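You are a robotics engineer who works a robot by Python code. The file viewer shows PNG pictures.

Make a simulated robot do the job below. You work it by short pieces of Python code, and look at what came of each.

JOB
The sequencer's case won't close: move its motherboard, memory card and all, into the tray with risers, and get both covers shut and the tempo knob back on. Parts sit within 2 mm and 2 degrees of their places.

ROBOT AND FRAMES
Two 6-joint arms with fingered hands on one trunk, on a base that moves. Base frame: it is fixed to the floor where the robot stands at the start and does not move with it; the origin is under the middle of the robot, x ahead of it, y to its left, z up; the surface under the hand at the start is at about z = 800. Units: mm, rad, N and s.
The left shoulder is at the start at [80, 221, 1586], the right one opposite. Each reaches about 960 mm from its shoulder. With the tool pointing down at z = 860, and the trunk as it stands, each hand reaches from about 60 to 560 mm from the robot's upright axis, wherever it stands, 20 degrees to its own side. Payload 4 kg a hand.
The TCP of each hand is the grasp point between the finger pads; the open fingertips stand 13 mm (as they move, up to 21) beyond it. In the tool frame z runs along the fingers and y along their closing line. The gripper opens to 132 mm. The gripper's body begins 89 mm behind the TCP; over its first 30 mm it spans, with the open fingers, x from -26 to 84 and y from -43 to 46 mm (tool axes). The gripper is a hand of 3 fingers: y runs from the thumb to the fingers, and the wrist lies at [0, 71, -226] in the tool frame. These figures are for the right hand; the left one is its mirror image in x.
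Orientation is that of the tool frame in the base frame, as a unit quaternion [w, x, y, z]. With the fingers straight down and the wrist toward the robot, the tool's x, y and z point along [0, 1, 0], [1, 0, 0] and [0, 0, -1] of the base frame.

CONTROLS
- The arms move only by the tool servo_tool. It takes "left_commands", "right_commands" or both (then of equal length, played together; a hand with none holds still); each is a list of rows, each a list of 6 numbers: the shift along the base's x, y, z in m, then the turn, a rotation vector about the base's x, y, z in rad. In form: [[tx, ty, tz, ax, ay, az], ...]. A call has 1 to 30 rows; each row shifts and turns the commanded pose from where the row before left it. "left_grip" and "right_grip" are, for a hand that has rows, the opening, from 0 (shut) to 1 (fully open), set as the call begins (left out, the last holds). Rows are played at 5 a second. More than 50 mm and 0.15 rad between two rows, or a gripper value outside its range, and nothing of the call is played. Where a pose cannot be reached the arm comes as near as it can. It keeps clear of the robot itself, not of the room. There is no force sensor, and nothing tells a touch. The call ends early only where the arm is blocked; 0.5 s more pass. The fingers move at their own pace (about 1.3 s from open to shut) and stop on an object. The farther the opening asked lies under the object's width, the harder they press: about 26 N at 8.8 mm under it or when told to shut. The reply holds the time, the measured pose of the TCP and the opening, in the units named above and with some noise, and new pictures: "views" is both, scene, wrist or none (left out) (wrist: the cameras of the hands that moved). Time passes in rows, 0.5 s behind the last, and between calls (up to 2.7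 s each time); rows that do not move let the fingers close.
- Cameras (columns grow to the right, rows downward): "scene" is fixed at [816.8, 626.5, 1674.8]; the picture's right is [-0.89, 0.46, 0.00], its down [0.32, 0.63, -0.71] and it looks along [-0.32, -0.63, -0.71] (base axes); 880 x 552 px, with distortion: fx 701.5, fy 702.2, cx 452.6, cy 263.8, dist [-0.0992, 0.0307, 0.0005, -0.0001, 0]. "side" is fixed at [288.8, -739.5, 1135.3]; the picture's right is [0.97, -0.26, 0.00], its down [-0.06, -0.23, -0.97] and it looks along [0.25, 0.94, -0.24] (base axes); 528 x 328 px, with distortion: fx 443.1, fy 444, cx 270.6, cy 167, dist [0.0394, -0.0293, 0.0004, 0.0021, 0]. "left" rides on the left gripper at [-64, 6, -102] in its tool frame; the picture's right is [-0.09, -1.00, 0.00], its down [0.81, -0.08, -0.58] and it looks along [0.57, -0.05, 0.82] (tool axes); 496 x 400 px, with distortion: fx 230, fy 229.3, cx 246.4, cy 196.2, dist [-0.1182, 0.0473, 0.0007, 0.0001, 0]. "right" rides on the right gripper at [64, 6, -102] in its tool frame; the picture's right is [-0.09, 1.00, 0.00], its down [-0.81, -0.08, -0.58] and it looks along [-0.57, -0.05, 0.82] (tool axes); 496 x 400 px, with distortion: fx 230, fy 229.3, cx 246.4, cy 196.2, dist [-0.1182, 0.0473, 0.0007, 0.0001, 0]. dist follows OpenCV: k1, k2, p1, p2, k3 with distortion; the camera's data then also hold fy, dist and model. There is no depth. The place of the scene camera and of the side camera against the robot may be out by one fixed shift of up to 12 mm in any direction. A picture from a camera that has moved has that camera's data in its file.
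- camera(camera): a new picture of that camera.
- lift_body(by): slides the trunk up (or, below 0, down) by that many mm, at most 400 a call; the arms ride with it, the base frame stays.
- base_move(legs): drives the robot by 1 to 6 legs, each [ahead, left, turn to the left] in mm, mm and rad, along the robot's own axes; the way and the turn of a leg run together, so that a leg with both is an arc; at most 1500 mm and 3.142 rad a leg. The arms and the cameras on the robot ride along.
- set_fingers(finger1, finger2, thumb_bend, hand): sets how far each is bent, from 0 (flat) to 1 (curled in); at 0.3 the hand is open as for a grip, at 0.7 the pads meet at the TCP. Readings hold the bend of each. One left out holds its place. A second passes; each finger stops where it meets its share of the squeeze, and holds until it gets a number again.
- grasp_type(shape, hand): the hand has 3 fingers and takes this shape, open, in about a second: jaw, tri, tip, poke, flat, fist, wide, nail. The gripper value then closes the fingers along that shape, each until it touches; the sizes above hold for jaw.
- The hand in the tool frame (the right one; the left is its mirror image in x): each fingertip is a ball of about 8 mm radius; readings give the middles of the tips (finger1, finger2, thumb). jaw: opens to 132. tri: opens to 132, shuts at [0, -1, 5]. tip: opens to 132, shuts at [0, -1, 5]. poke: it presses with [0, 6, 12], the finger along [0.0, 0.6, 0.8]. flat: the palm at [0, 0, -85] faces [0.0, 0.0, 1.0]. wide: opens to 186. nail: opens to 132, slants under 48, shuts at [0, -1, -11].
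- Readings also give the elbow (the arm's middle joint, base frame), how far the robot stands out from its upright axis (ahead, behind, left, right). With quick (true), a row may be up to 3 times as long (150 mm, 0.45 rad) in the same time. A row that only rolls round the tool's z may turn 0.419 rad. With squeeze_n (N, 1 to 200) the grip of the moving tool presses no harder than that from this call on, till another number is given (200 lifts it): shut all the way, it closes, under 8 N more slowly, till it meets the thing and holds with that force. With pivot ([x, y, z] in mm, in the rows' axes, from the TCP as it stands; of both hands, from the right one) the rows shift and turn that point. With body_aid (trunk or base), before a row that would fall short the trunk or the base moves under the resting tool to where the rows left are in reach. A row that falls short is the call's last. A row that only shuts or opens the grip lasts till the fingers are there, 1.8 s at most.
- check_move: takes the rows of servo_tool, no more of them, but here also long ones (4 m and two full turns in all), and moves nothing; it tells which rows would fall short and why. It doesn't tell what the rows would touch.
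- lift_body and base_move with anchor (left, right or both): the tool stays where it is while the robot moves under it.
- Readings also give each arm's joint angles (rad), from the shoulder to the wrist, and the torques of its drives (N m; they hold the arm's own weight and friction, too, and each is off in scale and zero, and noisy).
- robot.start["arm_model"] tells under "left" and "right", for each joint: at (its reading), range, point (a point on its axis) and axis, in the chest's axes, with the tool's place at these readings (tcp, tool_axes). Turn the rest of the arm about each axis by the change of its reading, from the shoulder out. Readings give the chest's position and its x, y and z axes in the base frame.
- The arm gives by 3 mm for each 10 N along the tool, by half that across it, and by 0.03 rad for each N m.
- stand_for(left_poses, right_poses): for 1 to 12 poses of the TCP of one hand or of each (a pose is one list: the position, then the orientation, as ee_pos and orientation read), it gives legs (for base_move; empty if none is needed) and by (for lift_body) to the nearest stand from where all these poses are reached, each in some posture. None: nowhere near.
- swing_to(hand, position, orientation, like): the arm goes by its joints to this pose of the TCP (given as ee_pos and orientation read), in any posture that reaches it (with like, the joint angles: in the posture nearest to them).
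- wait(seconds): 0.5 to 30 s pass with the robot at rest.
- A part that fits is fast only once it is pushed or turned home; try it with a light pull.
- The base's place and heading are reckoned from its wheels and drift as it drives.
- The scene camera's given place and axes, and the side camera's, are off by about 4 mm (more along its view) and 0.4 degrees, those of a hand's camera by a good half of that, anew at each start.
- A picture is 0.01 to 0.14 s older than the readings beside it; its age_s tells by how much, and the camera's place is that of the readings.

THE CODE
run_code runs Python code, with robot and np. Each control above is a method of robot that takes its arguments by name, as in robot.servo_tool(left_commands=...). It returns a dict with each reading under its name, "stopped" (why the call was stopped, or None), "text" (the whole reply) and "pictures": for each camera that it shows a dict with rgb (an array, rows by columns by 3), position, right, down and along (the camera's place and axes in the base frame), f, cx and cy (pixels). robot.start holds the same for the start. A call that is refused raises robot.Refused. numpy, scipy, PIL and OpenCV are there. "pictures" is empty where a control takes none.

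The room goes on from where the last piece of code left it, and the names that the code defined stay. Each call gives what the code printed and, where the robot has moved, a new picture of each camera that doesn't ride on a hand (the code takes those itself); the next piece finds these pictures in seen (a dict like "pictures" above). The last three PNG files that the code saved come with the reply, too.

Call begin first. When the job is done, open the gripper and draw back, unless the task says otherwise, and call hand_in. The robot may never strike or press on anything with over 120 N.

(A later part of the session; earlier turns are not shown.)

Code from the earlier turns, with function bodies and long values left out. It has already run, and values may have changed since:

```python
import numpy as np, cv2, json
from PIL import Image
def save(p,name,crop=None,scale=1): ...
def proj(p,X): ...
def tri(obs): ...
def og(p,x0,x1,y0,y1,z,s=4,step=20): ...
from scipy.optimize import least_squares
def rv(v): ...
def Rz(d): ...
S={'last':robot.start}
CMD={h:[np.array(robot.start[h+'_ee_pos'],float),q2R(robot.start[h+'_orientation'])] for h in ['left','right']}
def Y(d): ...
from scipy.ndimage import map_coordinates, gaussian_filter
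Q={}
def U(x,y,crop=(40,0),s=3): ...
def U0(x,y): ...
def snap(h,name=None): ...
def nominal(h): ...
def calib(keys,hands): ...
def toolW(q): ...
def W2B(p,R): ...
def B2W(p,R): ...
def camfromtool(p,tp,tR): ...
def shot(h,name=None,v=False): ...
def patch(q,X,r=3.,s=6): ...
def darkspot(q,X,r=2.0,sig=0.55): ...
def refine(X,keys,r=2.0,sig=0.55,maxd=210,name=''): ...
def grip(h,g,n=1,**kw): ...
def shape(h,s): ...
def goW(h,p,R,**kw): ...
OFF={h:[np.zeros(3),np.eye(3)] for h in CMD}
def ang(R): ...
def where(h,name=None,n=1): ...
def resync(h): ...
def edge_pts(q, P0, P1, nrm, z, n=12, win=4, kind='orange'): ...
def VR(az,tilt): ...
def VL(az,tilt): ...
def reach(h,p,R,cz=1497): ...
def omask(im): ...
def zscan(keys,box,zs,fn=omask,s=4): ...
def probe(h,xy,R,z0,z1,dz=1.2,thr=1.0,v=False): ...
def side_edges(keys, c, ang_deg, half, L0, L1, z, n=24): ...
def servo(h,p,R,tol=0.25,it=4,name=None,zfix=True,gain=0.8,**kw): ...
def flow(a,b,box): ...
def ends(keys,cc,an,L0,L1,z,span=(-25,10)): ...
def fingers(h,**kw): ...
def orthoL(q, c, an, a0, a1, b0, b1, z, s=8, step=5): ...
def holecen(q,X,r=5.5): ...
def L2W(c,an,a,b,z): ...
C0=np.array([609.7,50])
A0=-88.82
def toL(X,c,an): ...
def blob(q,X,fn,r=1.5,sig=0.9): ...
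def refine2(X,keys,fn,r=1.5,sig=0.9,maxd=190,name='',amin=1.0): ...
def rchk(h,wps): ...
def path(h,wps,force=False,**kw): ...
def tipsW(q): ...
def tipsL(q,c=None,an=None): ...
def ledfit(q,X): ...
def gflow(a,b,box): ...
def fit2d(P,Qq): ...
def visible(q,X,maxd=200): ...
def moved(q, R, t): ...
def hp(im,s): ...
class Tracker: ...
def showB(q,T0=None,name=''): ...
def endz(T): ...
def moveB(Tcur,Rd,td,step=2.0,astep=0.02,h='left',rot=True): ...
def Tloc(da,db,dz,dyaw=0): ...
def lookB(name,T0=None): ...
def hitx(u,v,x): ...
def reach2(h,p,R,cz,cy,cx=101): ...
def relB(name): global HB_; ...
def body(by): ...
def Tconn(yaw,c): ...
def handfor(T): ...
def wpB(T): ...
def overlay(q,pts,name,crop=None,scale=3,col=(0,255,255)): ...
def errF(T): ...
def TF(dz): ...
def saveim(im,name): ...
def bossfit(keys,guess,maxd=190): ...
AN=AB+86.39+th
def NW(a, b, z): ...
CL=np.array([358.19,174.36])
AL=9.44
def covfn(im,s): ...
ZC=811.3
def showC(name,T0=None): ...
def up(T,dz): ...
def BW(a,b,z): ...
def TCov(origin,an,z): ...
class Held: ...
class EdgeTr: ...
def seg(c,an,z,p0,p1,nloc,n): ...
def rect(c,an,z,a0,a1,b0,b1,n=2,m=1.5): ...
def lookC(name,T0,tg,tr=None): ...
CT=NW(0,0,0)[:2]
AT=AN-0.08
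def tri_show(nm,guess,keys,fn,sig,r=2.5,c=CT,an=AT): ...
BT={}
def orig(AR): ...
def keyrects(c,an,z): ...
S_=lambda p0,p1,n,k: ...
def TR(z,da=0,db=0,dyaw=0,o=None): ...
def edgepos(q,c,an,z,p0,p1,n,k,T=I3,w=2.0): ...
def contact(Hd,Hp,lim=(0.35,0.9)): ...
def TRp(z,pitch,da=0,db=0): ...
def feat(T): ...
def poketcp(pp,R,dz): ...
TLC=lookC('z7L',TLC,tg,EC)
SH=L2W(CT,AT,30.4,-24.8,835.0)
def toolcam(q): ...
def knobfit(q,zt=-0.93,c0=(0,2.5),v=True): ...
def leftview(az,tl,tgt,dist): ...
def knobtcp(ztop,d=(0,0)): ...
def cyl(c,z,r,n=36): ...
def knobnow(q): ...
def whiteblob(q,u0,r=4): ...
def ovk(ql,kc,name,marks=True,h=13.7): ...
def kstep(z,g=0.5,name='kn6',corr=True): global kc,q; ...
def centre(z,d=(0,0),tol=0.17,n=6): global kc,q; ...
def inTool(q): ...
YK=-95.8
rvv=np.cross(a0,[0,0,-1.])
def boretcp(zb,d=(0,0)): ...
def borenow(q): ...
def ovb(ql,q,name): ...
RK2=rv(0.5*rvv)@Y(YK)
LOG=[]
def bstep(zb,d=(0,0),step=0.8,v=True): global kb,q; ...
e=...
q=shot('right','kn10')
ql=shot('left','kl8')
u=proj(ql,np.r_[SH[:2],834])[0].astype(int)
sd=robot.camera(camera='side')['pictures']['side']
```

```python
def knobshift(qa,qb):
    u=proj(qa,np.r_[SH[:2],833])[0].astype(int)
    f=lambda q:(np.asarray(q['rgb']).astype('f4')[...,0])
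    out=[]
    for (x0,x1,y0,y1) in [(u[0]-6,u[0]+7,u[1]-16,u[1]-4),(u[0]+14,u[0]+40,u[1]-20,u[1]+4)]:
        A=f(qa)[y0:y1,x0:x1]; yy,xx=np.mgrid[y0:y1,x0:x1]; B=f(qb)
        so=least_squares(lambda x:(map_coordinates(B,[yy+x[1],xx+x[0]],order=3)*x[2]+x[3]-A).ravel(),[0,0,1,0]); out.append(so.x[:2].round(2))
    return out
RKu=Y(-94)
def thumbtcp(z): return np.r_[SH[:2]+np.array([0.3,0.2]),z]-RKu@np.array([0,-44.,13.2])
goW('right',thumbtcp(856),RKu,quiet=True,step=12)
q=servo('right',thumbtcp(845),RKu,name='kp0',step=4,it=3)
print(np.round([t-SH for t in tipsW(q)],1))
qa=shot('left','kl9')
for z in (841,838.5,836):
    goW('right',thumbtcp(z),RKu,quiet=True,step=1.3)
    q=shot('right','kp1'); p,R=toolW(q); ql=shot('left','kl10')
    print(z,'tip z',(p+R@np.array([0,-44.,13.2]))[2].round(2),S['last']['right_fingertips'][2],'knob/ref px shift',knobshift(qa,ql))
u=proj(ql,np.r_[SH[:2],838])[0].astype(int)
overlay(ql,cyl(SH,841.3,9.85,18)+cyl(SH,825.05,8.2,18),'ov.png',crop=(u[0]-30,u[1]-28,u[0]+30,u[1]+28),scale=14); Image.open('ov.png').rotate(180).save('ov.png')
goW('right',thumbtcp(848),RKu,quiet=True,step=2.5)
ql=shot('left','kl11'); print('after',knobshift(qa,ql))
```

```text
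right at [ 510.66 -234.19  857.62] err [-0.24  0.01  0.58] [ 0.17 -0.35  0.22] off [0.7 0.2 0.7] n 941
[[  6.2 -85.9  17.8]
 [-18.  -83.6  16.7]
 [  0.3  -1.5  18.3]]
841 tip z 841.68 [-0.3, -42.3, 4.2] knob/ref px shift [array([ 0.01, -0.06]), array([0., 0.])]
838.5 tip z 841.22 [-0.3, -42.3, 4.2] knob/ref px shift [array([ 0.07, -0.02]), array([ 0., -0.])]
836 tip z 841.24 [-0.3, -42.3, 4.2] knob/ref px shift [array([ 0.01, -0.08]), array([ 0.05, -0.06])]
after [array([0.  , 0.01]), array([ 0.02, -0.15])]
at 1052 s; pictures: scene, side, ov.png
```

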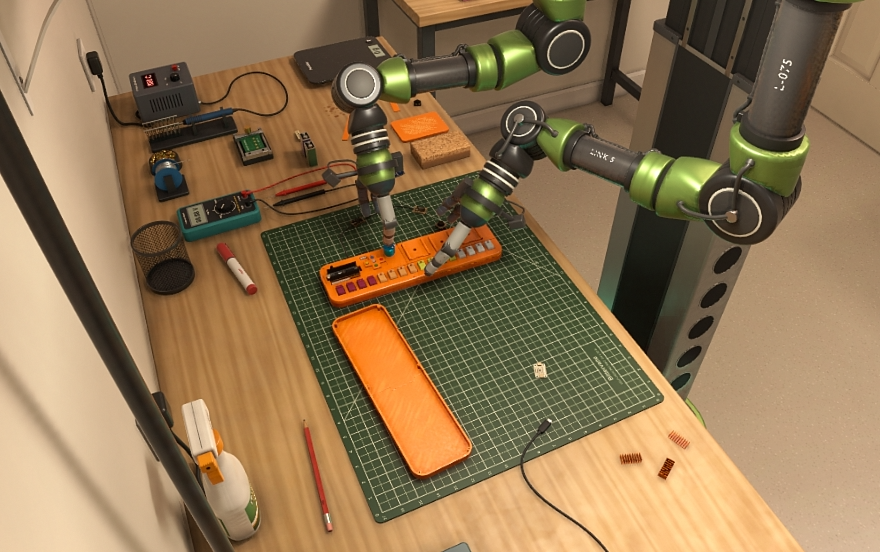

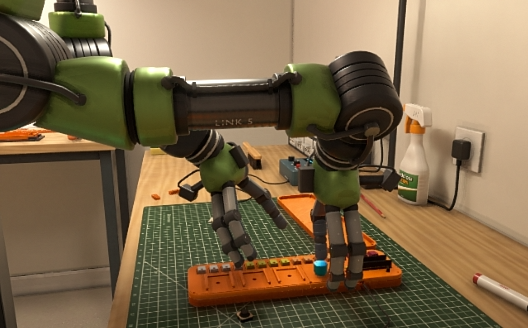

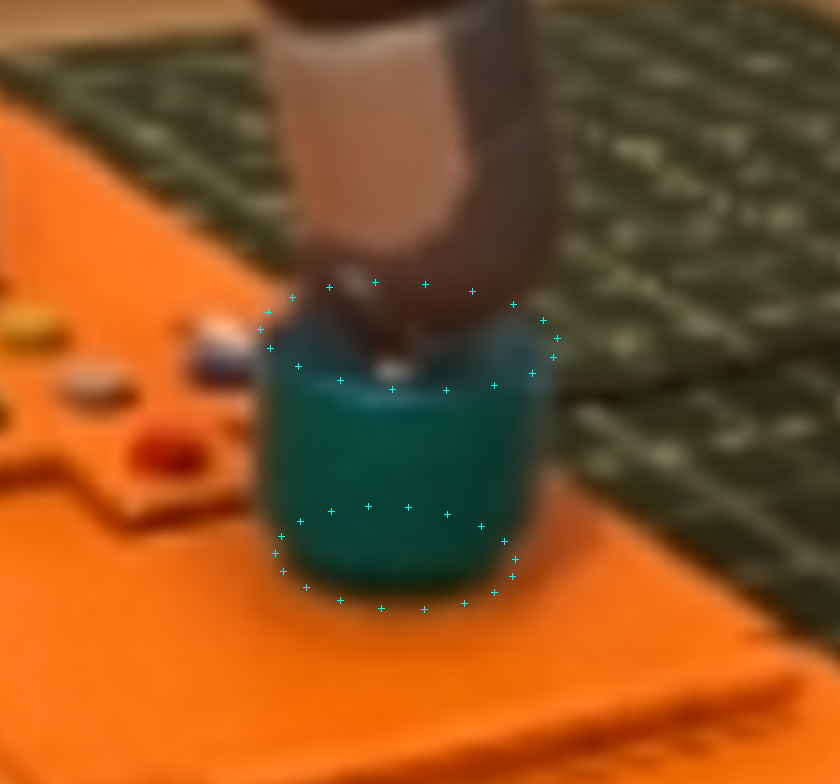

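```python
goW('right',thumbtcp(860),RKu,quiet=True,step=6)
grip('right',0.2,3)
def ktcp(z): return np.r_[SH[:2]+np.array([0.3,0.2]),z]-RKu@np.array([0.6,2.3,0])
q=servo('right',ktcp(866),RKu,name='kq0',step=12,it=2)
q=servo('right',ktcp(840.5),RKu,name='kq0',step=4,it=2)
qa=shot('left','kq1')
grip('right',0.0,14,squeeze_n=1.0)
qb=shot('left','kq2'); q=shot('right','kq0'); print(toolW(q)[0].round(2))
def knobshift2(qa,qb):
    f=lambda q:(np.asarray(q['rgb']).astype('f4')[...,2]-np.asarray(q['rgb']).astype('f4')[...,0])
    out=[]
    for P,(dx,dy) in [(np.r_[SH[:2],0]+np.array([-6.5,5,825.5]),(3,4)),(np.r_[SH[:2],0]+np.array([-5.5,4.4,841.2]),(3,3)),(NW(6.8,22,826),(14,8))]:
        u=proj(qa,P)[0].round().astype(int); x0,x1,y0,y1=u[0]-dx,u[0]+dx+1,u[1]-dy,u[1]+dy+1
        g=(lambda q:np.asarray(q['rgb']).astype('f4')[...,0])
        A=g(qa)[y0:y1,x0:x1]; yy,xx=np.mgrid[y0:y1,x0:x1]; B=g(qb)
        so=least_squares(lambda x:np.r_[(map_coordinates(B,[yy+x[1],xx+x[0]],order=3)*x[2]+x[3]-A).ravel(),3*x[0]],[0,0,1,0]); out.append(so.x[:2].round(2).tolist())
    return out
print('pinch',knobshift2(qa,qb))
for i in range(2):
    path('right',[(CMD['right'][0]+np.array([0,0,1.6]),CMD['right'][1])],step=0.6,quiet=True)
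    qc=shot('left','kq3'); q=shot('right','kq0'); print(toolW(q)[0].round(2),'skirt/pointer/key px',knobshift2(qb,qc),S['last']['right_grip_width'])
u=proj(qa,np.r_[SH[:2],836])[0].astype(int)
ims=[cv2.resize(np.asarray(k['rgb'])[u[1]-24:u[1]+24,u[0]-26:u[0]+26][::-1,::-1],None,fx=9,fy=9,interpolation=cv2.INTER_CUBIC) for k in (qa,qb,qc)]
saveim(np.hstack(ims),'o.png')
```

```text
right g 0.20 w 25.6 [[11.5, 21.0, 5.1], [-11.7, 22.2, 5.3], [0.1, -21.7, 3.7]] [0.62, 0.62, 0.62] None
right at [ 513.51 -187.53  866.05] err [-0.46 -0.42 -0.05] [ 0.24 -0.14  0.11] off [0.9 0.7 0.9] n 1046
right at [ 512.74 -187.55  840.23] err [ 0.32 -0.4   0.27] [-0.25  0.04 -0.38] off [0.8 0.  0.6] n 860
right g 0.00 w 13.3 [[11.5, 16.4, 5.2], [-11.8, 14.1, 5.1], [-0.8, -14.8, 4.1]] [0.65, 0.67, 0.66] None
[ 512.67 -187.68  840.01]
pinch [[0.0, 0.0], [-0.02, 0.16], [0.0, 0.0]]
[ 513.52 -187.93  841.65] skirt/pointer/key px [[0.0, 0.0], [0.06, 0.21], [0.0, 0.0]] 13.5
[ 513.68 -187.79  843.38] skirt/pointer/key px [[0.0, 0.0], [0.0, 0.0], [0.0, 0.0]] 13.6
at 1068 s; pictures: scene, side, o.png
```

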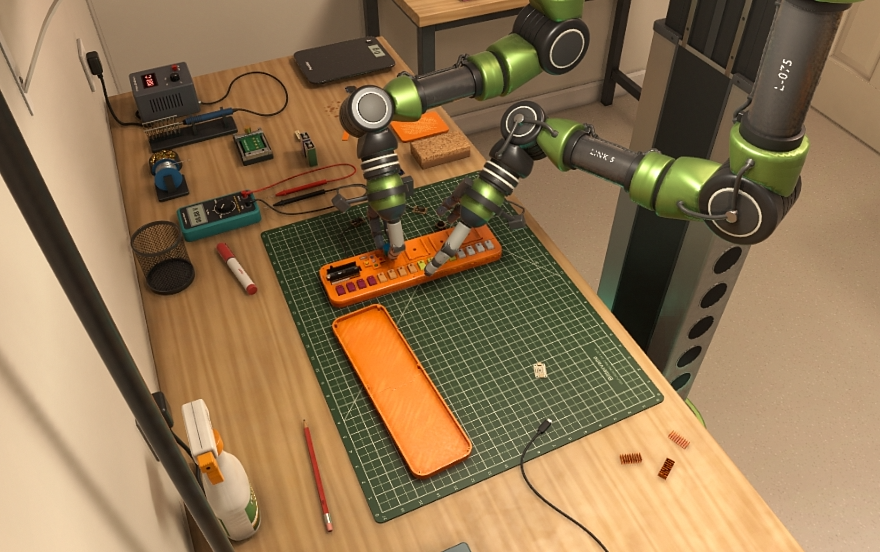

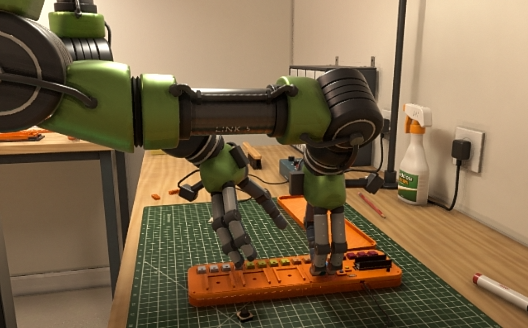

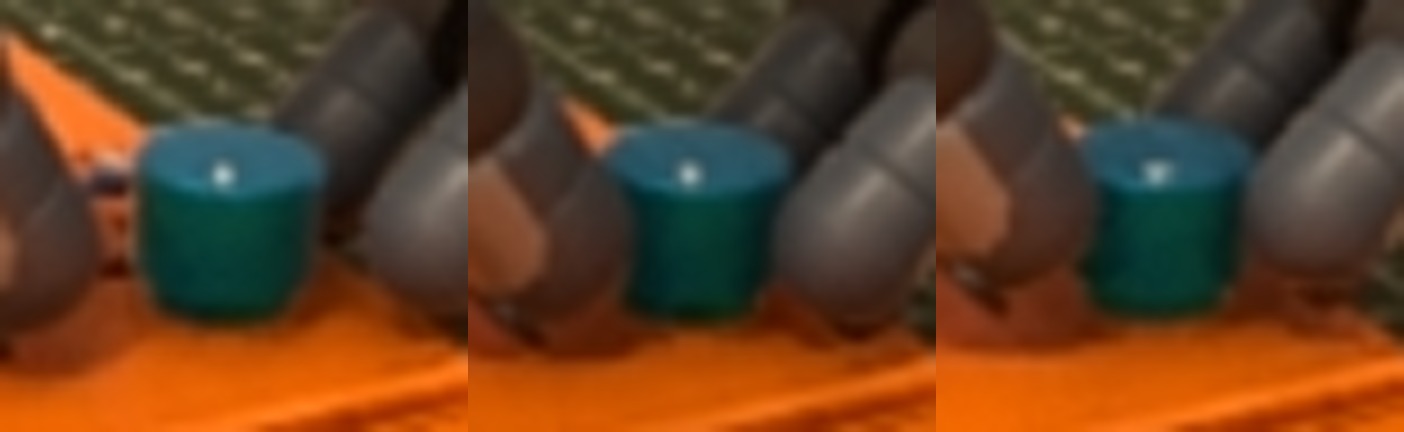

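```python
grip('right',0.2,4,squeeze_n=15)
path('right',[(CMD['right'][0]+np.array([0,0,26]),CMD['right'][1])],step=6,quiet=True)
grip('right',0.5,3)
goW('right',thumbtcp(856),RKu,quiet=True,step=12)
q=servo('right',thumbtcp(845),RKu,name='kp0',step=4,it=2)
for z in (840,837):
    goW('right',thumbtcp(z),RKu,quiet=True,step=1.3)
    q=shot('right','kp1'); p,R=toolW(q); print(z,'tip z',(p+R@np.array([0,-44.,13.2]))[2].round(2))
goW('right',thumbtcp(846),RKu,quiet=True,step=2.5)
goW('right',thumbtcp(885),RKu,quiet=True,step=10)
grip('right',1.0,1)
goW('right',(520,-370,915),Y(-100),quiet=True,step=25)
# inspection with the left camera
FK=[]
goW('left',(450,-130,900),VL(-45,15),quiet=True,step=20)
for nm,p,yw in [('fin0',(400,-215,866),-183),('fin1',(480,-225,872),-183),('fin2',(575,-230,872),-178),('fin3',(560,-185,872),-120)]:
    goW('left',p,Y(yw),quiet=True,step=30)
    q=shot('left',nm); FK.append(nm); print(nm,q['ok'],toolW(q)[0].round(1))
save(Q['fin0'],'a.png',scale=2); save(Q['fin2'],'b.png',scale=2); save(Q['fin3'],'c.png',scale=2)
```

```text
right g 0.20 w 24.8 [[12.1, 20.8, 6.2], [-12.0, 20.8, 6.2], [0.4, -22.1, 4.3]] [0.62, 0.62, 0.62] None
right g 0.50 w 66.0 [[12.0, 41.0, 6.4], [-12.7, 40.7, 6.0], [-0.1, -42.0, 4.1]] [0.5, 0.5, 0.5] None
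right at [ 510.11 -233.91  858.94] err [ 0.31 -0.27 -0.74] [-0.27 -0.09  0.1 ] off [0.3 0.3 0.2] n 941
840 tip z 842.33
837 tip z 842.04
right g 1.00 w 131.7 [[12.6, 73.5, 5.4], [-12.6, 74.0, 5.6], [0.1, -74.5, 3.8]] [0.3, 0.3, 0.29] None
fin0 True [ 400.6 -215.5  866.5]
fin1 True [ 481.4 -226.9  871.8]
fin2 True [ 576.  -230.7  871.7]
fin3 True [ 561.2 -186.8  872. ]
at 1092 s; pictures: scene, side, a.png, b.png, c.png
```

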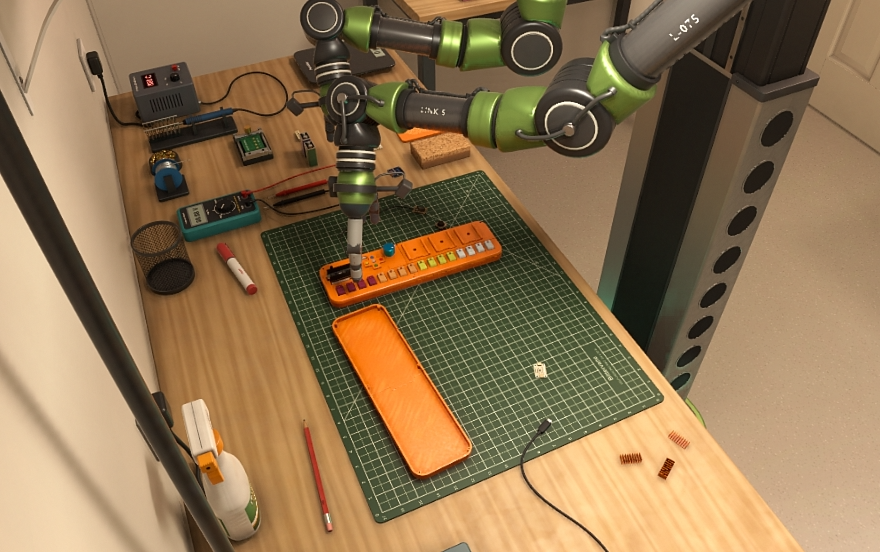

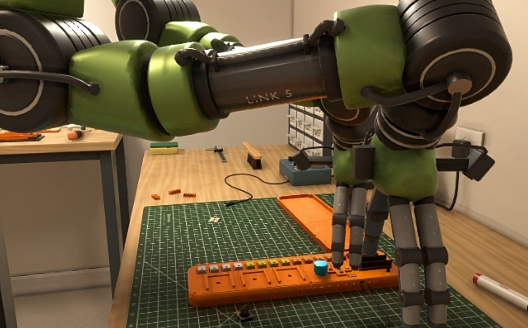

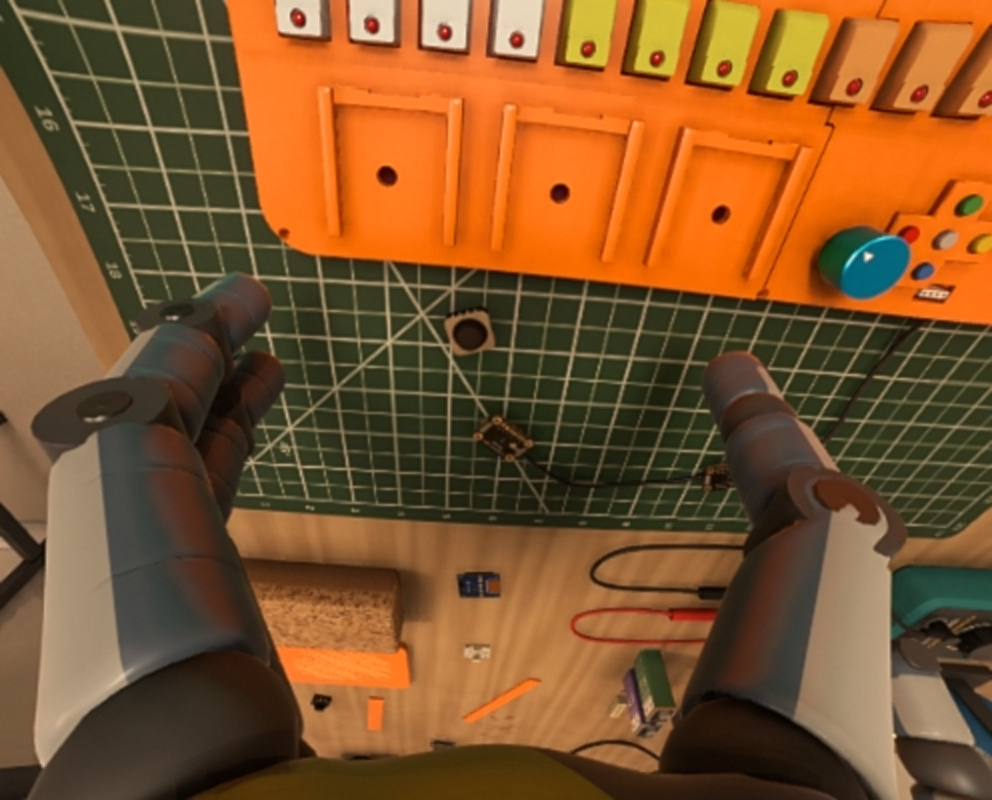

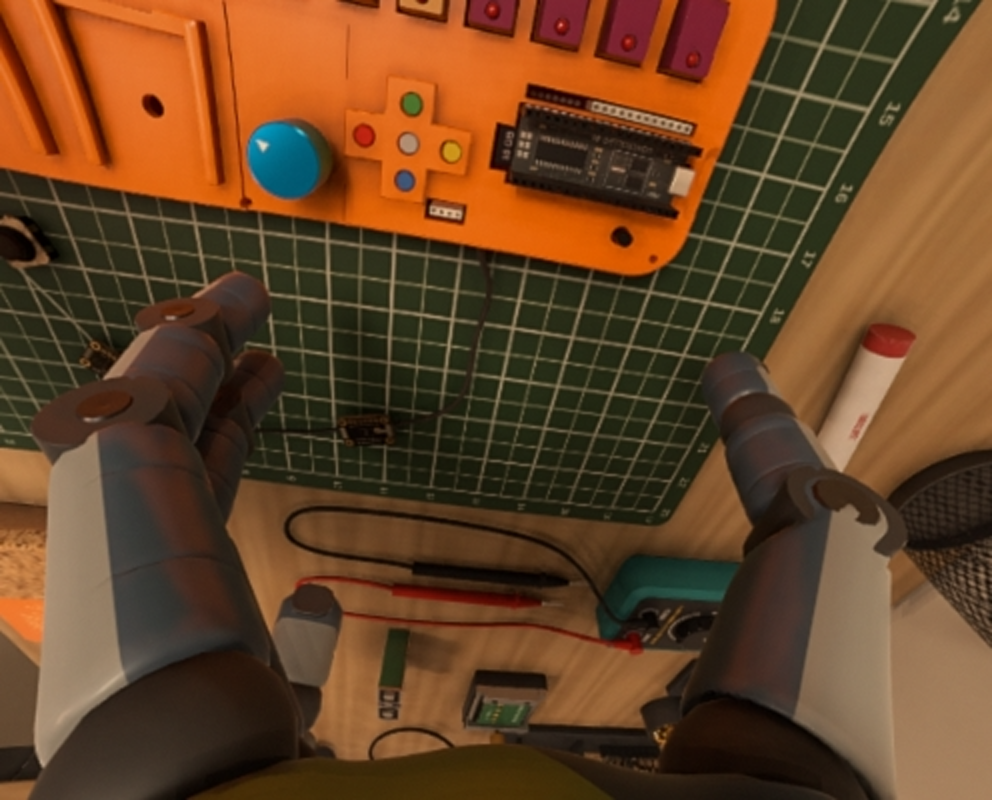

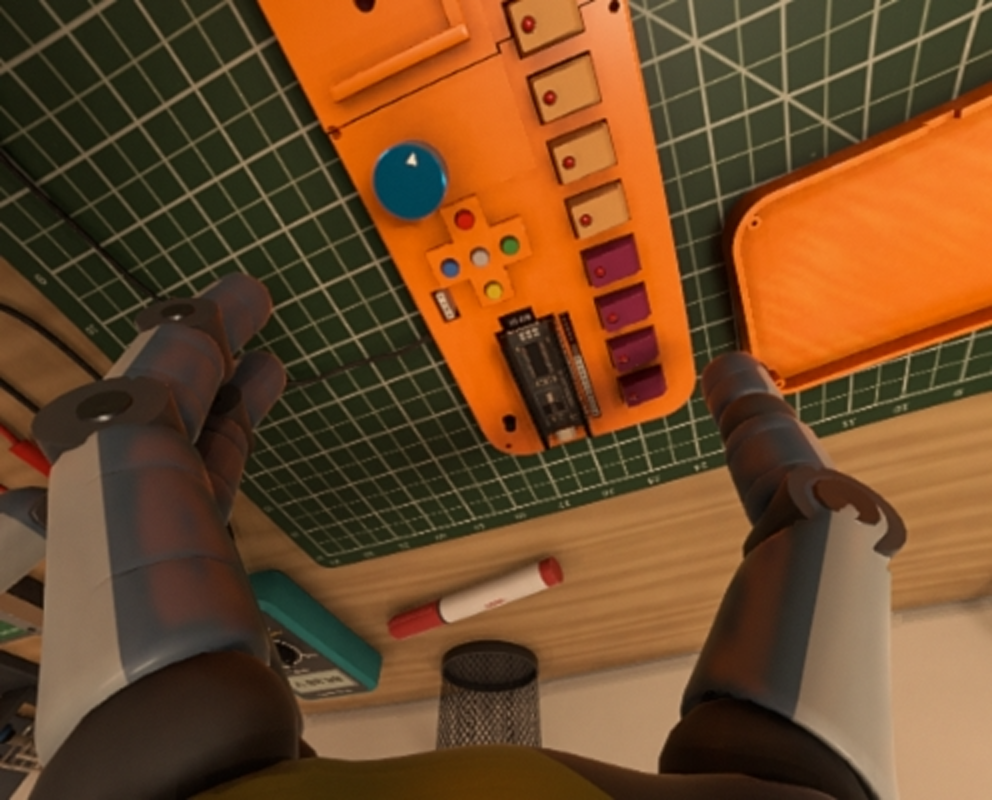

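```python
wh=lambda im:np.minimum(im[...,0],im[...,2])
print('now')
ptN=tri_show('pointer',np.r_[SH[:2]+np.array([-5.4,4.4]),841.3],FK,wh,1.0,2.5)
for nm,fn in [('green',lambda im:im[...,1]-im[...,0]),('grey',lambda im:im[...,2]),('blue',lambda im:im[...,2]-im[...,0])]:
    tri_show(nm,BT[nm],FK,fn,1.5,2.0)
for i in (0,2,4,6,8,10,13,15): tri_show('led%d'%i,NW(-137.52+18.03*i,18,828),FK,lambda im:im[...,0]-im[...,1]-im[...,2],0.9,1.5)
for a_ in (-51.4,0,51.3): tri_show('Lhole',TLC[0]@L2W(CL,AL,a_,0,ZC)+TLC[1],FK+['q4','r3x'][:0],lambda im:-im[...,0],1.9,2.0)
print('start')
OK_=[k for k in ['s0','s1','s2','s3','c1','c2','c3','c4','c6','c7','r1','k0','k1','k2','k3','k4','k5','k6','k7','k8','m0','m1','m2','m3','m4'] if Q[k].get('ok')]
print([(k,Q[k]['hand'][0],np.round(Q[k]['position']).astype(int).tolist()) for k in OK_])
ptO=tri_show('pointer',np.array([585.4+4.3,19.5+5.6,842.5]),OK_,wh,1.0,3.0,c=C0,an=A0)
for nm,ab,fn in [('green',(60.8,-6.7),lambda im:im[...,1]-im[...,0]),('grey',(60.9,-17.1),lambda im:im[...,2]),('blue',(60.8,-27.7),lambda im:im[...,2]-im[...,0])]:
    tri_show(nm,L2W(C0,A0,*ab,828.6),OK_,fn,1.5,3.0,c=C0,an=A0)
```

```text
now
pointer (array([ 509.38, -186.59,  841.92]), array([ 26.33, -21.17])) 4 0.22
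green (array([ 546.16, -173.96,  826.53]), array([62.18, -6.08])) 3 0.00
grey (array([ 545.74, -184.36,  827.4 ]), array([ 62.46, -16.48])) 3 0.10
blue (array([ 544.88, -194.96,  826.52]), array([ 62.32, -27.12])) 3 0.00
led0 None few 0
led2 None few 1
led4 None few 1
led6 None few 1
led8 (array([ 493.85, -145.98,  828.02]), array([ 8.09, 18.29])) 2 0.14
led10 (array([ 529.86, -148.23,  827.87]), array([44.17, 18.49])) 2 0.14
led13 (array([ 582.06, -151.47,  830.03]), array([96.47, 18.8 ])) 2 0.22
led15 (array([ 620.32, -153.23,  826.08]), array([134.76,  19.64])) 2 0.00
Lhole (array([ 367.89, -175.46,  823.12]), array([-115.58,  -19.65])) 2 0.10
Lhole (array([ 419.33, -178.68,  823.13]), array([-64.04, -19.39])) 2 0.10
Lhole (array([ 470.29, -181.94,  823.28]), array([-12.98, -19.18])) 3 0.22
start
[]
pointer None few 0
green None few 0
grey None few 0
blue None few 0
at 1092 s; pictures: none, as the robot has not moved
```

```python
OK_=[k for k in ['s0','s1','s2','s3','c1','c2','c3','c4','c6','c7','r1','k0','k1','k2','k3','k4','k5','k6','k7','k8','m0','m1','m2','m3','m4','m5','m6','m7','m8','n0','n1'] if visible(Q[k],np.array([585,20,842.]),230)]
print([(k,np.round(Q[k]['position']).astype(int).tolist()) for k in OK_])
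ims=[np.asarray(og(Q[k],570,600,5,35,842.9,6,10)) for k in OK_]
while len(ims)%7: ims.append(ims[0]*0)
saveim(np.vstack([np.hstack(ims[i:i+7]) for i in range(0,len(ims),7)]),'o.png')
ims=[np.asarray(orthoL(Q[k],CT,AT,15,47,-40,-8,841.3,9,5)) for k in FK]
saveim(np.hstack(ims),'o2.png')
goW('right',(540,-440,930),Y(-100),quiet=True,step=25)
```

```text
[('s0', [558, 114, 985]), ('s2', [592, 96, 987]), ('c3', [437, 103, 982]), ('c6', [434, -82, 978]), ('c7', [538, 36, 1016]), ('k0', [524, -9, 990]), ('k8', [464, -78, 1005]), ('m7', [484, -118, 983]), ('m8', [500, -77, 983]), ('n0', [581, 31, 980]), ('n1', [560, 38, 974])]
at 1094 s; pictures: scene, side, o.png, o2.png
```

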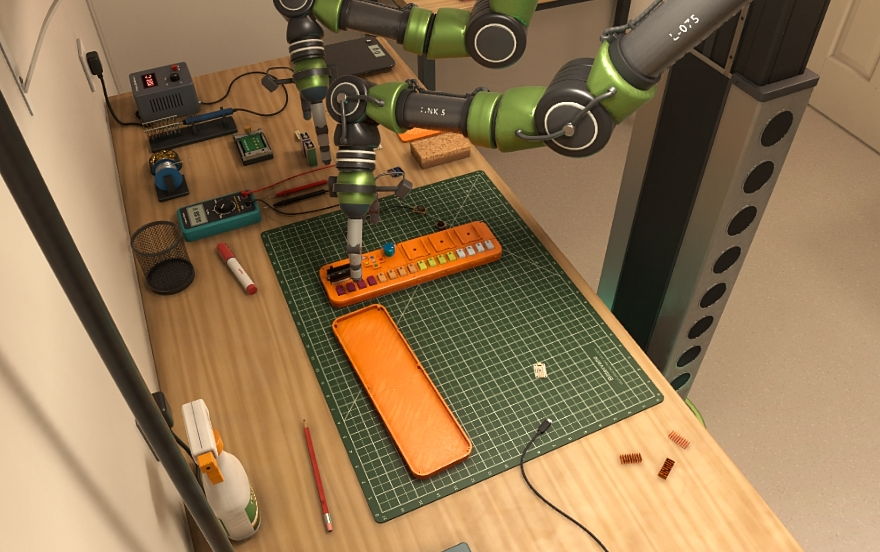

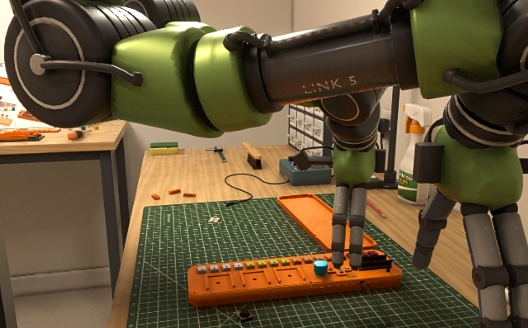

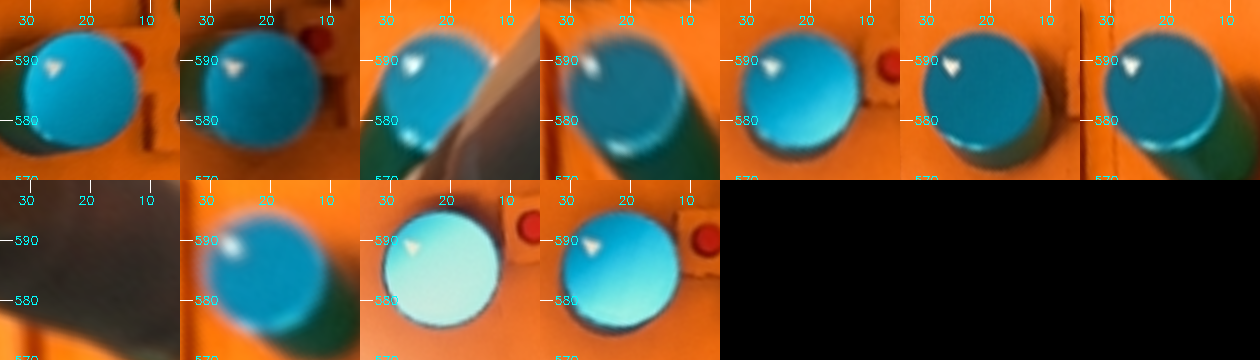

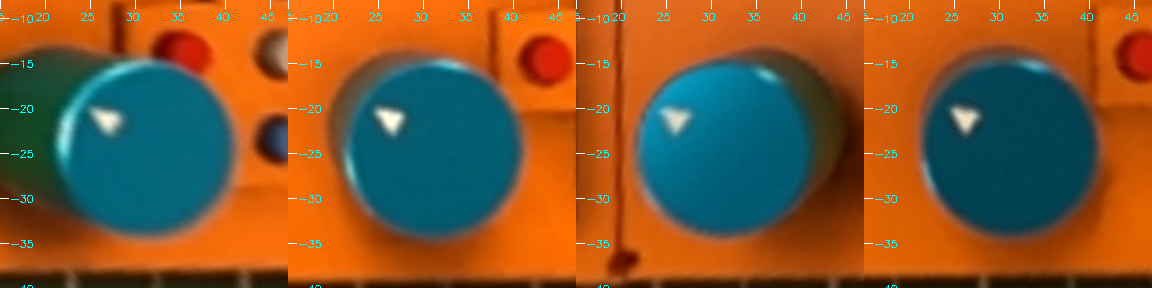

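```python
def tri_white(keys,g):
    obs=[]
    for k in keys:
        q=Q[k]; Xs,a=blob(q,np.array(g,float),wh,2.5,1.0); obs.append((q,proj(q,Xs)[0]))
    X,e=tri(obs); print(X.round(2),np.round(np.linalg.norm(e,axis=1),2)); return X
ptO=tri_white(['s0','s2','c3','c6','c7','k0','k8'],(589,26.3,842.9))
ptN=tri_white(FK,(509.4,-186.6,841.9))
print('pointer above board: start',round(ptO[2]-815.35,2),'now',round(ptN[2]-813.75,2))
def topc(q,c0,z):
    img=np.asarray(q['rgb']).astype('f4'); B=img[...,2]-img[...,0]; c=np.array(c0,float); rad=9.8
    for it in range(3):
        P=[]
        for t_ in np.radians(np.arange(0,360,7.5)):
            n=np.array([np.cos(t_),np.sin(t_)]); u=np.arange(rad-2,rad+2.01,0.1); uv=proj(q,np.c_[c+u[:,None]*n,np.full(len(u),z)])
            g=-np.gradient(gaussian_filter(map_coordinates(B,[uv[:,1],uv[:,0]],order=1),2)); j=g.argmax()
            if 2<j<len(u)-3 and g[j]>2: P.append(c+u[j]*n)
        P=np.array(P); so=least_squares(lambda x:np.linalg.norm(P-x[:2],axis=1)-x[2],np.r_[c,rad],loss='cauchy',f_scale=0.15); c=so.x[:2]; rad=so.x[2]
    Xs,a=blob(q,np.r_[(ptO if c[0]>560 else ptN)[:2],z],wh,2.5,1.0); d=Xs[:2]-c
    return c.round(2),rad.round(2),np.degrees(np.arctan2(d[1],d[0])).round(1)
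for k in ['s0','s2','c7','k0','n1']: c,r_,an_=topc(Q[k],(585,21.5),ptO[2]); print(k,c,r_,'pointer vs case axis',round(an_+88.65,1))
for k in FK: c,r_,an_=topc(Q[k],(514.5,-190),ptN[2]); print(k,np.round(toL(c,CT,AT),2),r_,'pointer vs case axis',round(an_-AN,1))
# low views of the case
goW('left',(540,-120,900),Y(-110),quiet=True,step=25)
for nm,az,tl,tgt,d in [('e0L',-88,32,(600,-128,816),150),('e1L',-88,32,(490,-118,816),150),('e2L',-88,32,(370,-112,816),150)]:
    p,R=leftview(az,tl,tgt,d); p=p+np.array([0,0,max(0,862-p[2])])
    try: goW('left',p,R,quiet=True,step=20,astep=0.1)
    except RuntimeError as e: print(nm,'skip'); continue
    q=shot('left',nm); print(nm,q['ok'],p.round(0)); Image.fromarray(cv2.resize(np.asarray(q['rgb'])[:260][::-1,::-1],None,fx=2.6,fy=2.6,interpolation=cv2.INTER_CUBIC)).save(nm+'.png')
```

```text
[588.69  26.32 843.3 ] [0.1 0.  0.1 0.1 0.1 0.1 0.2]
[ 509.4  -186.58  841.98] [0.14 0.22 0.22 0.2 ]
pointer above board: start 27.95 now 28.23
s0 [584.89  21.87] 9.73 pointer vs case axis 139.0
s2 [585.04  21.77] 9.79 pointer vs case axis 140.0
c7 [584.63  21.48] 9.89 pointer vs case axis 139.6
k0 [584.67  21.3 ] 9.84 pointer vs case axis 140.0
n1 [584.77  21.57] 9.86 pointer vs case axis 139.0
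fin0 [ 30.49 -24.4 ] 9.95 pointer vs case axis 141.9
fin1 [ 31.   -24.51] 9.86 pointer vs case axis 145.0
fin2 [ 31.79 -24.45] 9.73 pointer vs case axis 148.2
fin3 [ 31.16 -24.29] 9.89 pointer vs case axis 146.7
e0L True [597. -99. 862.]
e1L True [487. -89. 862.]
e2L True [367. -83. 862.]
at 1103 s; pictures: scene, side, e0L.png, e1L.png, e2L.png
```

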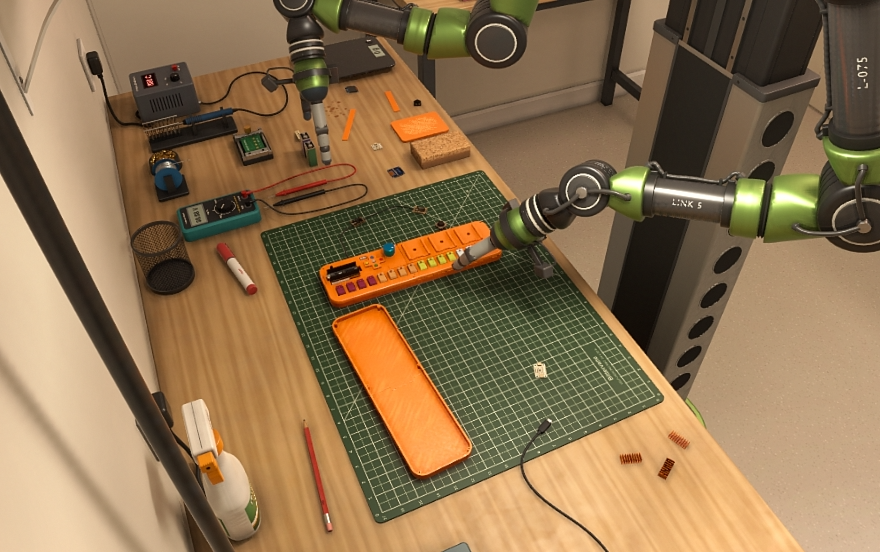

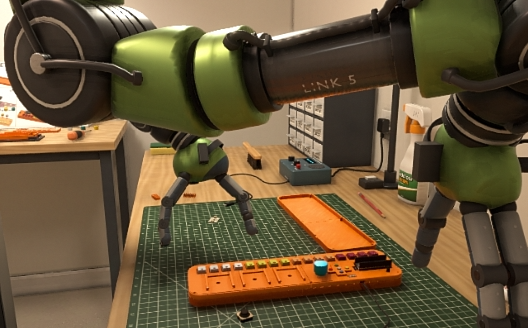

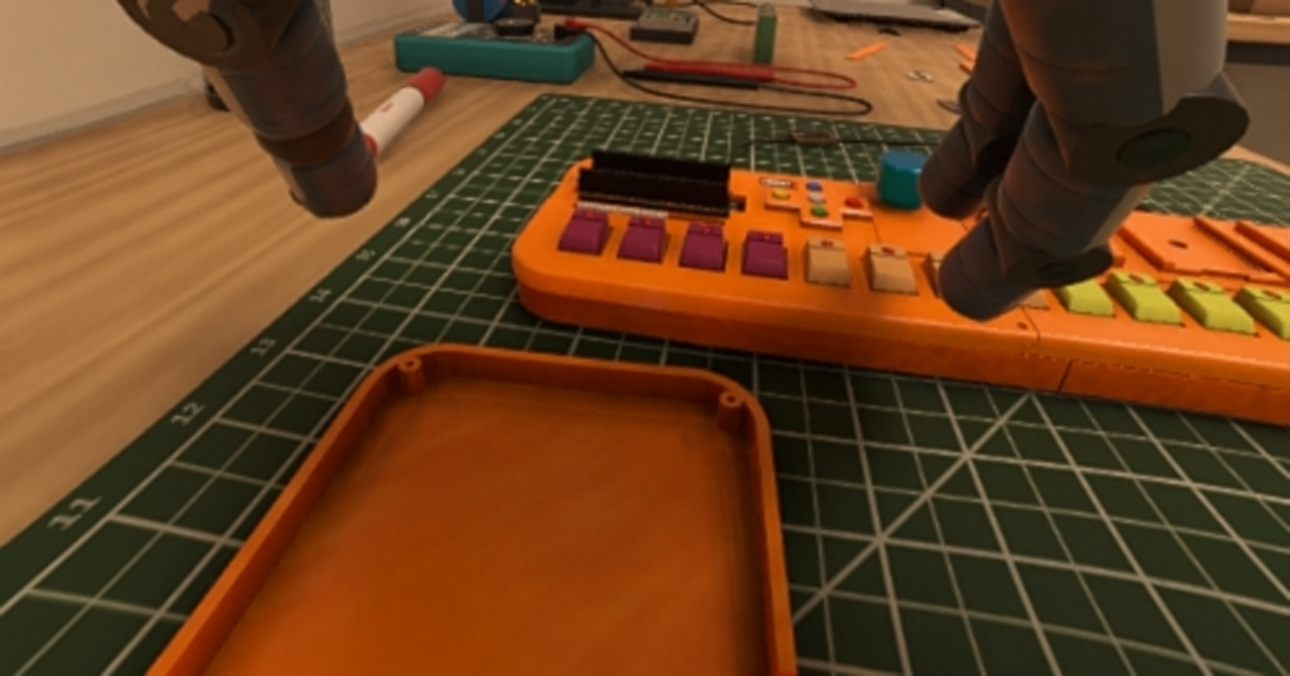

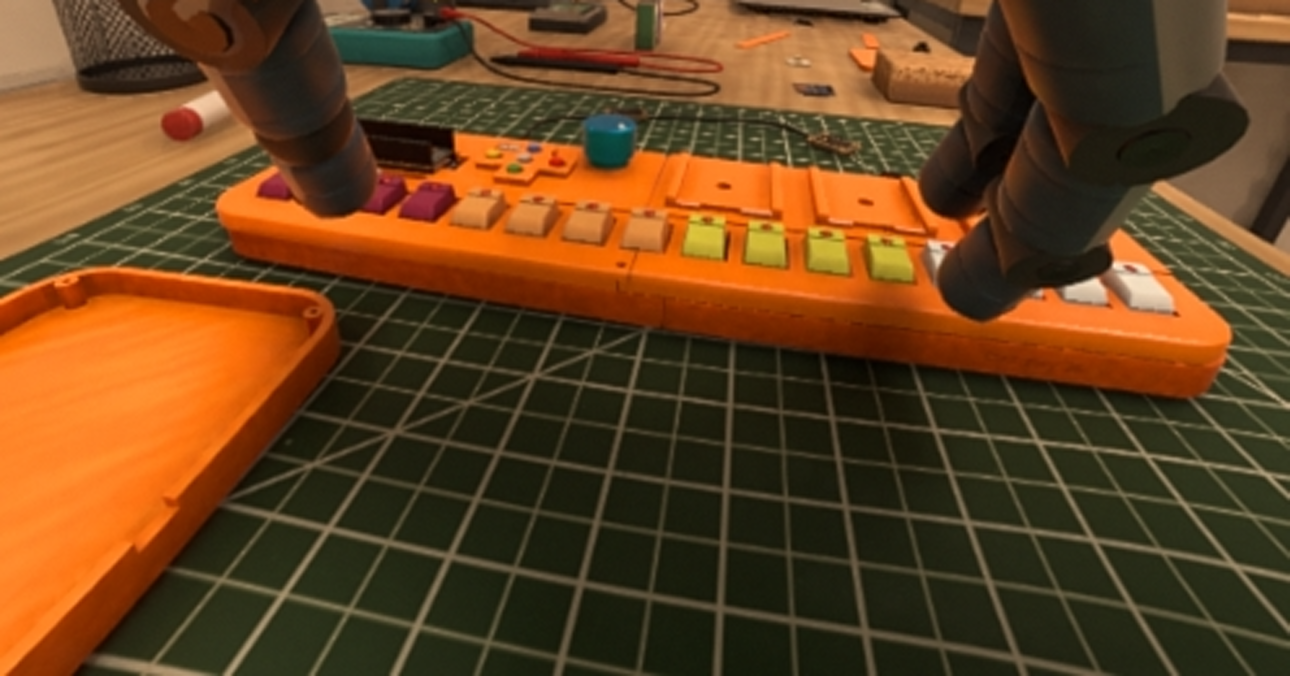

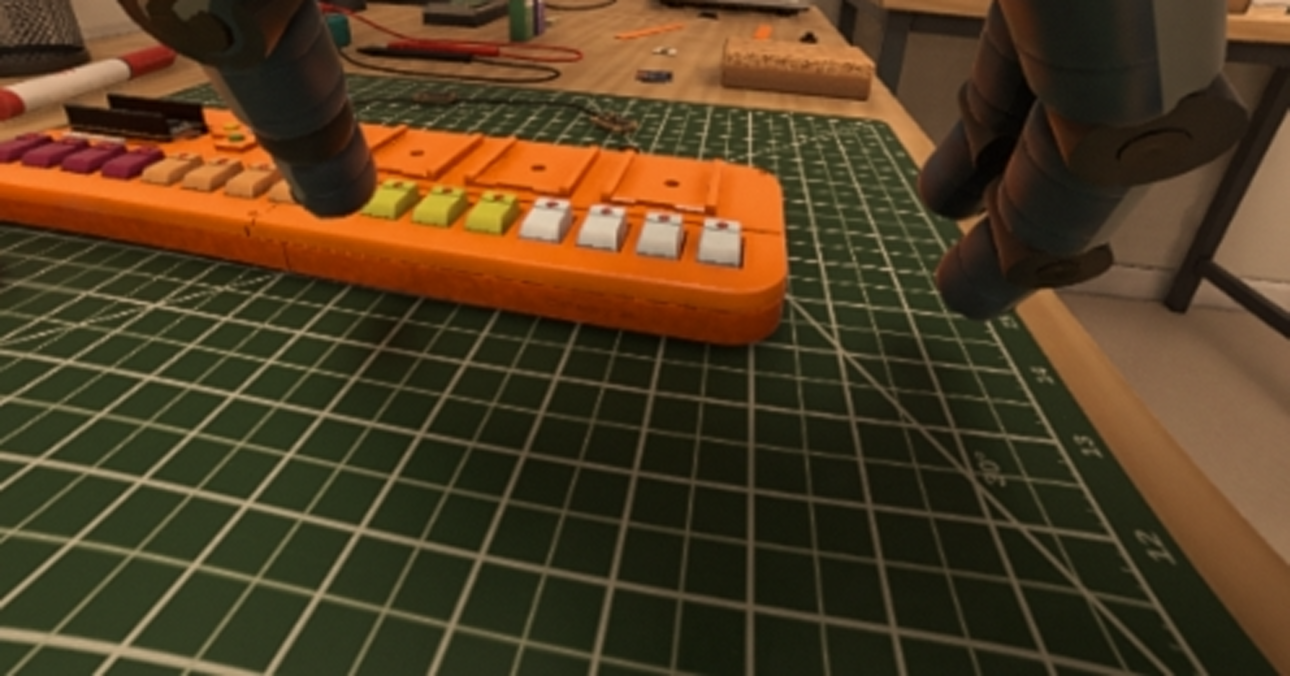

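```python
def wallview(q,b,a0,a1,z0,z1,s=12):
    A,Z=np.meshgrid(a1-(np.arange(int((a1-a0)*s))+.5)/s,z1-(np.arange(int((z1-z0)*s))+.5)/s)
    ua=Rz(AT)[:,0]; ub=Rz(AT)[:,1]; X=np.r_[CT,0]+A[...,None]*ua+b*ub+Z[...,None]*np.array([0,0,1.])
    uv=proj(q,X.reshape(-1,3)).reshape(A.shape+(2,)).astype('f4')
    return cv2.remap(np.asarray(q['rgb']),uv[...,0],uv[...,1],cv2.INTER_CUBIC),A[0],Z[:,0]
ims=[]
for k in ['r3x','s1L','kl0','kl3','kl8','kq1','kq3','e0L','e1L','e2L']:
    im,A,Z=wallview(Q[k],44.3,-20,20,799,826)
    g=im[...,0].astype('f4'); m=(Z>804)&(Z<814); pr=g[m].mean(0); d=gaussian_filter(pr,3)-gaussian_filter(pr,12); w=(np.abs(A)<4); j=np.where(w)[0][d[w].argmin()]
    pz=gaussian_filter(g.mean(1),3); gz=np.gradient(pz); wz=(Z<806)&(Z>799.5); jz=np.where(wz)[0][gz[wz].argmin()]
    print(k,'seam a %.2f depth %.1f'%(A[j],d[j]),'bottom z %.2f'%Z[jz],'cam',np.round(toL(Q[k]['position'],CT,AT)),round(Q[k]['position'][2]))
    im=cv2.convertScaleAbs(im,alpha=1.2); cv2.putText(im,k,(5,15),0,0.5,(0,255,255),1); ims.append(im[:,90:390])
saveim(np.vstack([np.hstack(ims[:5]),np.hstack(ims[5:])]),'o.png')
# rim seam seen from above before the covers went on
for k in ['j4','j6']:
    im=orthoL(Q[k],CT,AT,-6,6,41.8,43.8,816,12,0).astype('f4')[...,0].mean(0); d=gaussian_filter(im,3)-gaussian_filter(im,12); print(k,'rim seam a',round(-6+(d[12:-12].argmin()+12.5)/12,2))
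```

```text
r3x seam a -1.46 depth -4.2 bottom z 804.29 cam [-107.  162.] 956
s1L seam a -1.71 depth -5.9 bottom z 805.29 cam [-122.  232.] 919
kl0 seam a -1.88 depth -5.5 bottom z 804.71 cam [-121.  115.] 905
kl3 seam a -2.04 depth -0.5 bottom z 804.62 cam [-134.   75.] 935
kl8 seam a -1.96 depth -0.5 bottom z 804.79 cam [-139.   78.] 918
kq1 seam a -2.04 depth -0.5 bottom z 804.71 cam [-139.   78.] 918
kq3 seam a -2.29 depth -0.3 bottom z 804.71 cam [-139.   78.] 918
e0L seam a -1.96 depth -14.2 bottom z 805.54 cam [ 91. 179.] 914
e1L seam a -1.88 depth -4.3 bottom z 805.71 cam [-17. 182.] 913
e2L seam a -1.38 depth -4.9 bottom z 805.38 cam [-139.  180.] 914
j4 rim seam a -1.96
j6 rim seam a -1.88
at 1103 s; pictures: o.png
```

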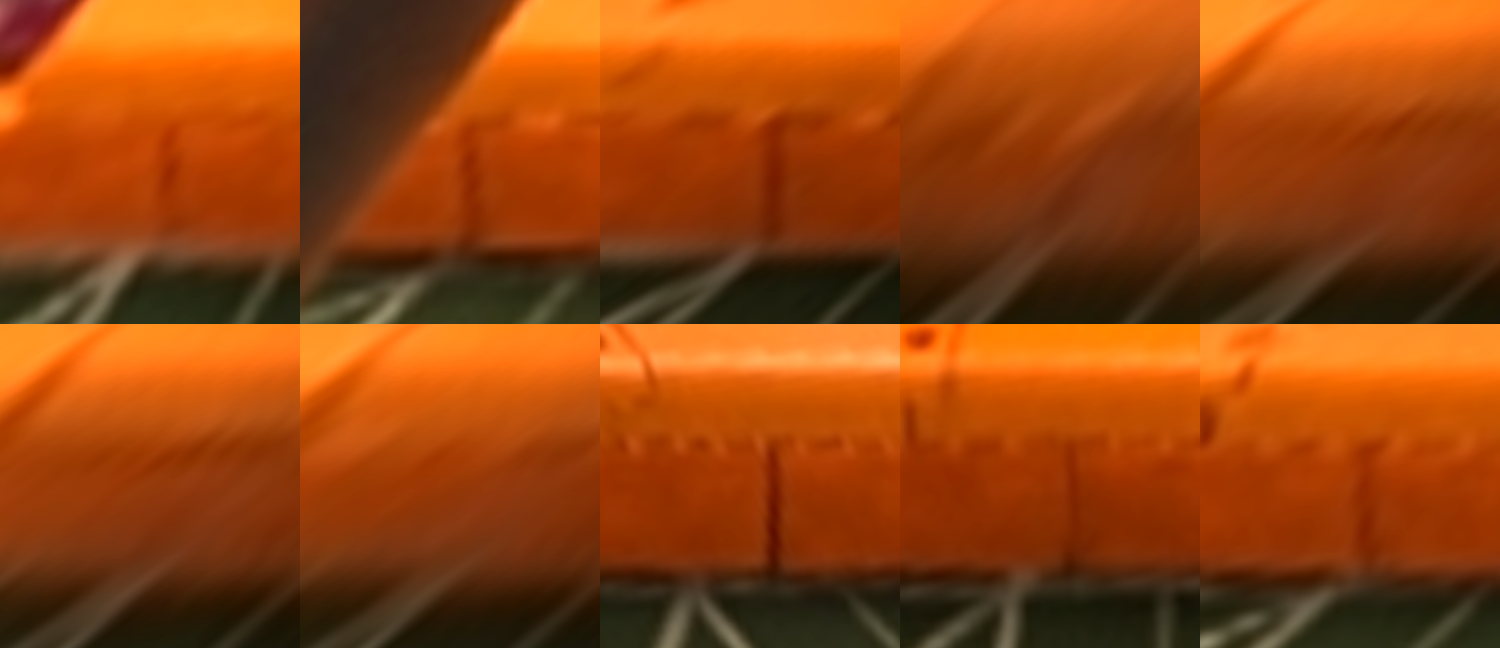

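```python
goW('left',(400,-20,920),Y(-150),quiet=True,step=25)
BTN={'green':lambda im:im[...,1]-im[...,0],'blue':lambda im:im[...,2]-im[...,0],'grey':lambda im:im[...,2]-0.3*im[...,0]}
def btnpos(q,guess=(1.4,0.6)):
    L=[]
    for nm,fn in BTN.items():
        X=BT[nm].copy(); X[2]=827.0; X0=X.copy(); X[:2]+=(Rz(AT)@np.r_[guess,0])[:2]
        Xs,a=blob(q,X,fn,2.0,1.6); L.append(toL(Xs,X0,AT))
    return np.mean(L,0),np.round(L,2)
SH2=L2W(CT,AT,31.7,-24.3,835)
RKa=Y(-91)
def ktcp(z,R,d=(0,0)): return np.r_[SH2[:2]+(Rz(AT)@np.r_[d,0])[:2],z]-R@np.array([0.8,2.3,0])
goW('right',(520,-260,900),RKa,quiet=True,step=25)
grip('right',0.2,3)
q=servo('right',ktcp(866,RKa),RKa,name='kr0',step=15,it=2)
q=servo('right',ktcp(840.5,RKa),RKa,name='kr0',step=4,it=3)
b0_,L=btnpos(q); print('buttons',b0_.round(2),L.tolist())
grip('right',0.0,12,squeeze_n=3.0)
q=shot('right','kr1'); b1,L=btnpos(q); print('after pinch',b1.round(2),toolW(q)[0].round(2))
RKb=Y(-96.3)
goW('right',ktcp(840.5,RKb),RKb,quiet=True,step=0.5,astep=0.02)
q=shot('right','kr2'); b1,L=btnpos(q); print('after turn',b1.round(2),L.tolist(),toolW(q)[0].round(2))
```

```text
right g 0.20 w 26.5 [[11.7, 21.3, 4.8], [-11.3, 20.6, 4.3], [0.6, -21.6, 4.2]] [0.62, 0.62, 0.62] None
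right at [ 513.85 -187.59  865.7 ] err [-0.09 -0.17  0.3 ] [ 0.07 -0.09 -0.16] off [ 1.1 -0.6  1. ] n 1079
right at [ 513.96 -188.46  840.44] err [-0.2   0.7   0.06] [-0.4   0.09 -0.14] off [ 0.9 -0.4  0.3] n 870
buttons [1.43 0.5 ] [[1.35, 0.41], [1.59, 0.55], [1.34, 0.53]]
right g 0.00 w 11.8 [[11.8, 13.5, 5.5], [-11.8, 14.3, 5.9], [-0.3, -15.8, 4.5]] [0.67, 0.67, 0.66] None
after pinch [1.43 0.5 ] [ 514.02 -188.44  840.34]
after turn [1.05 0.47] [[0.98, 0.38], [1.34, 0.53], [0.84, 0.5]] [ 513.65 -187.86  840.43]
at 1122 s; pictures: scene, side
```

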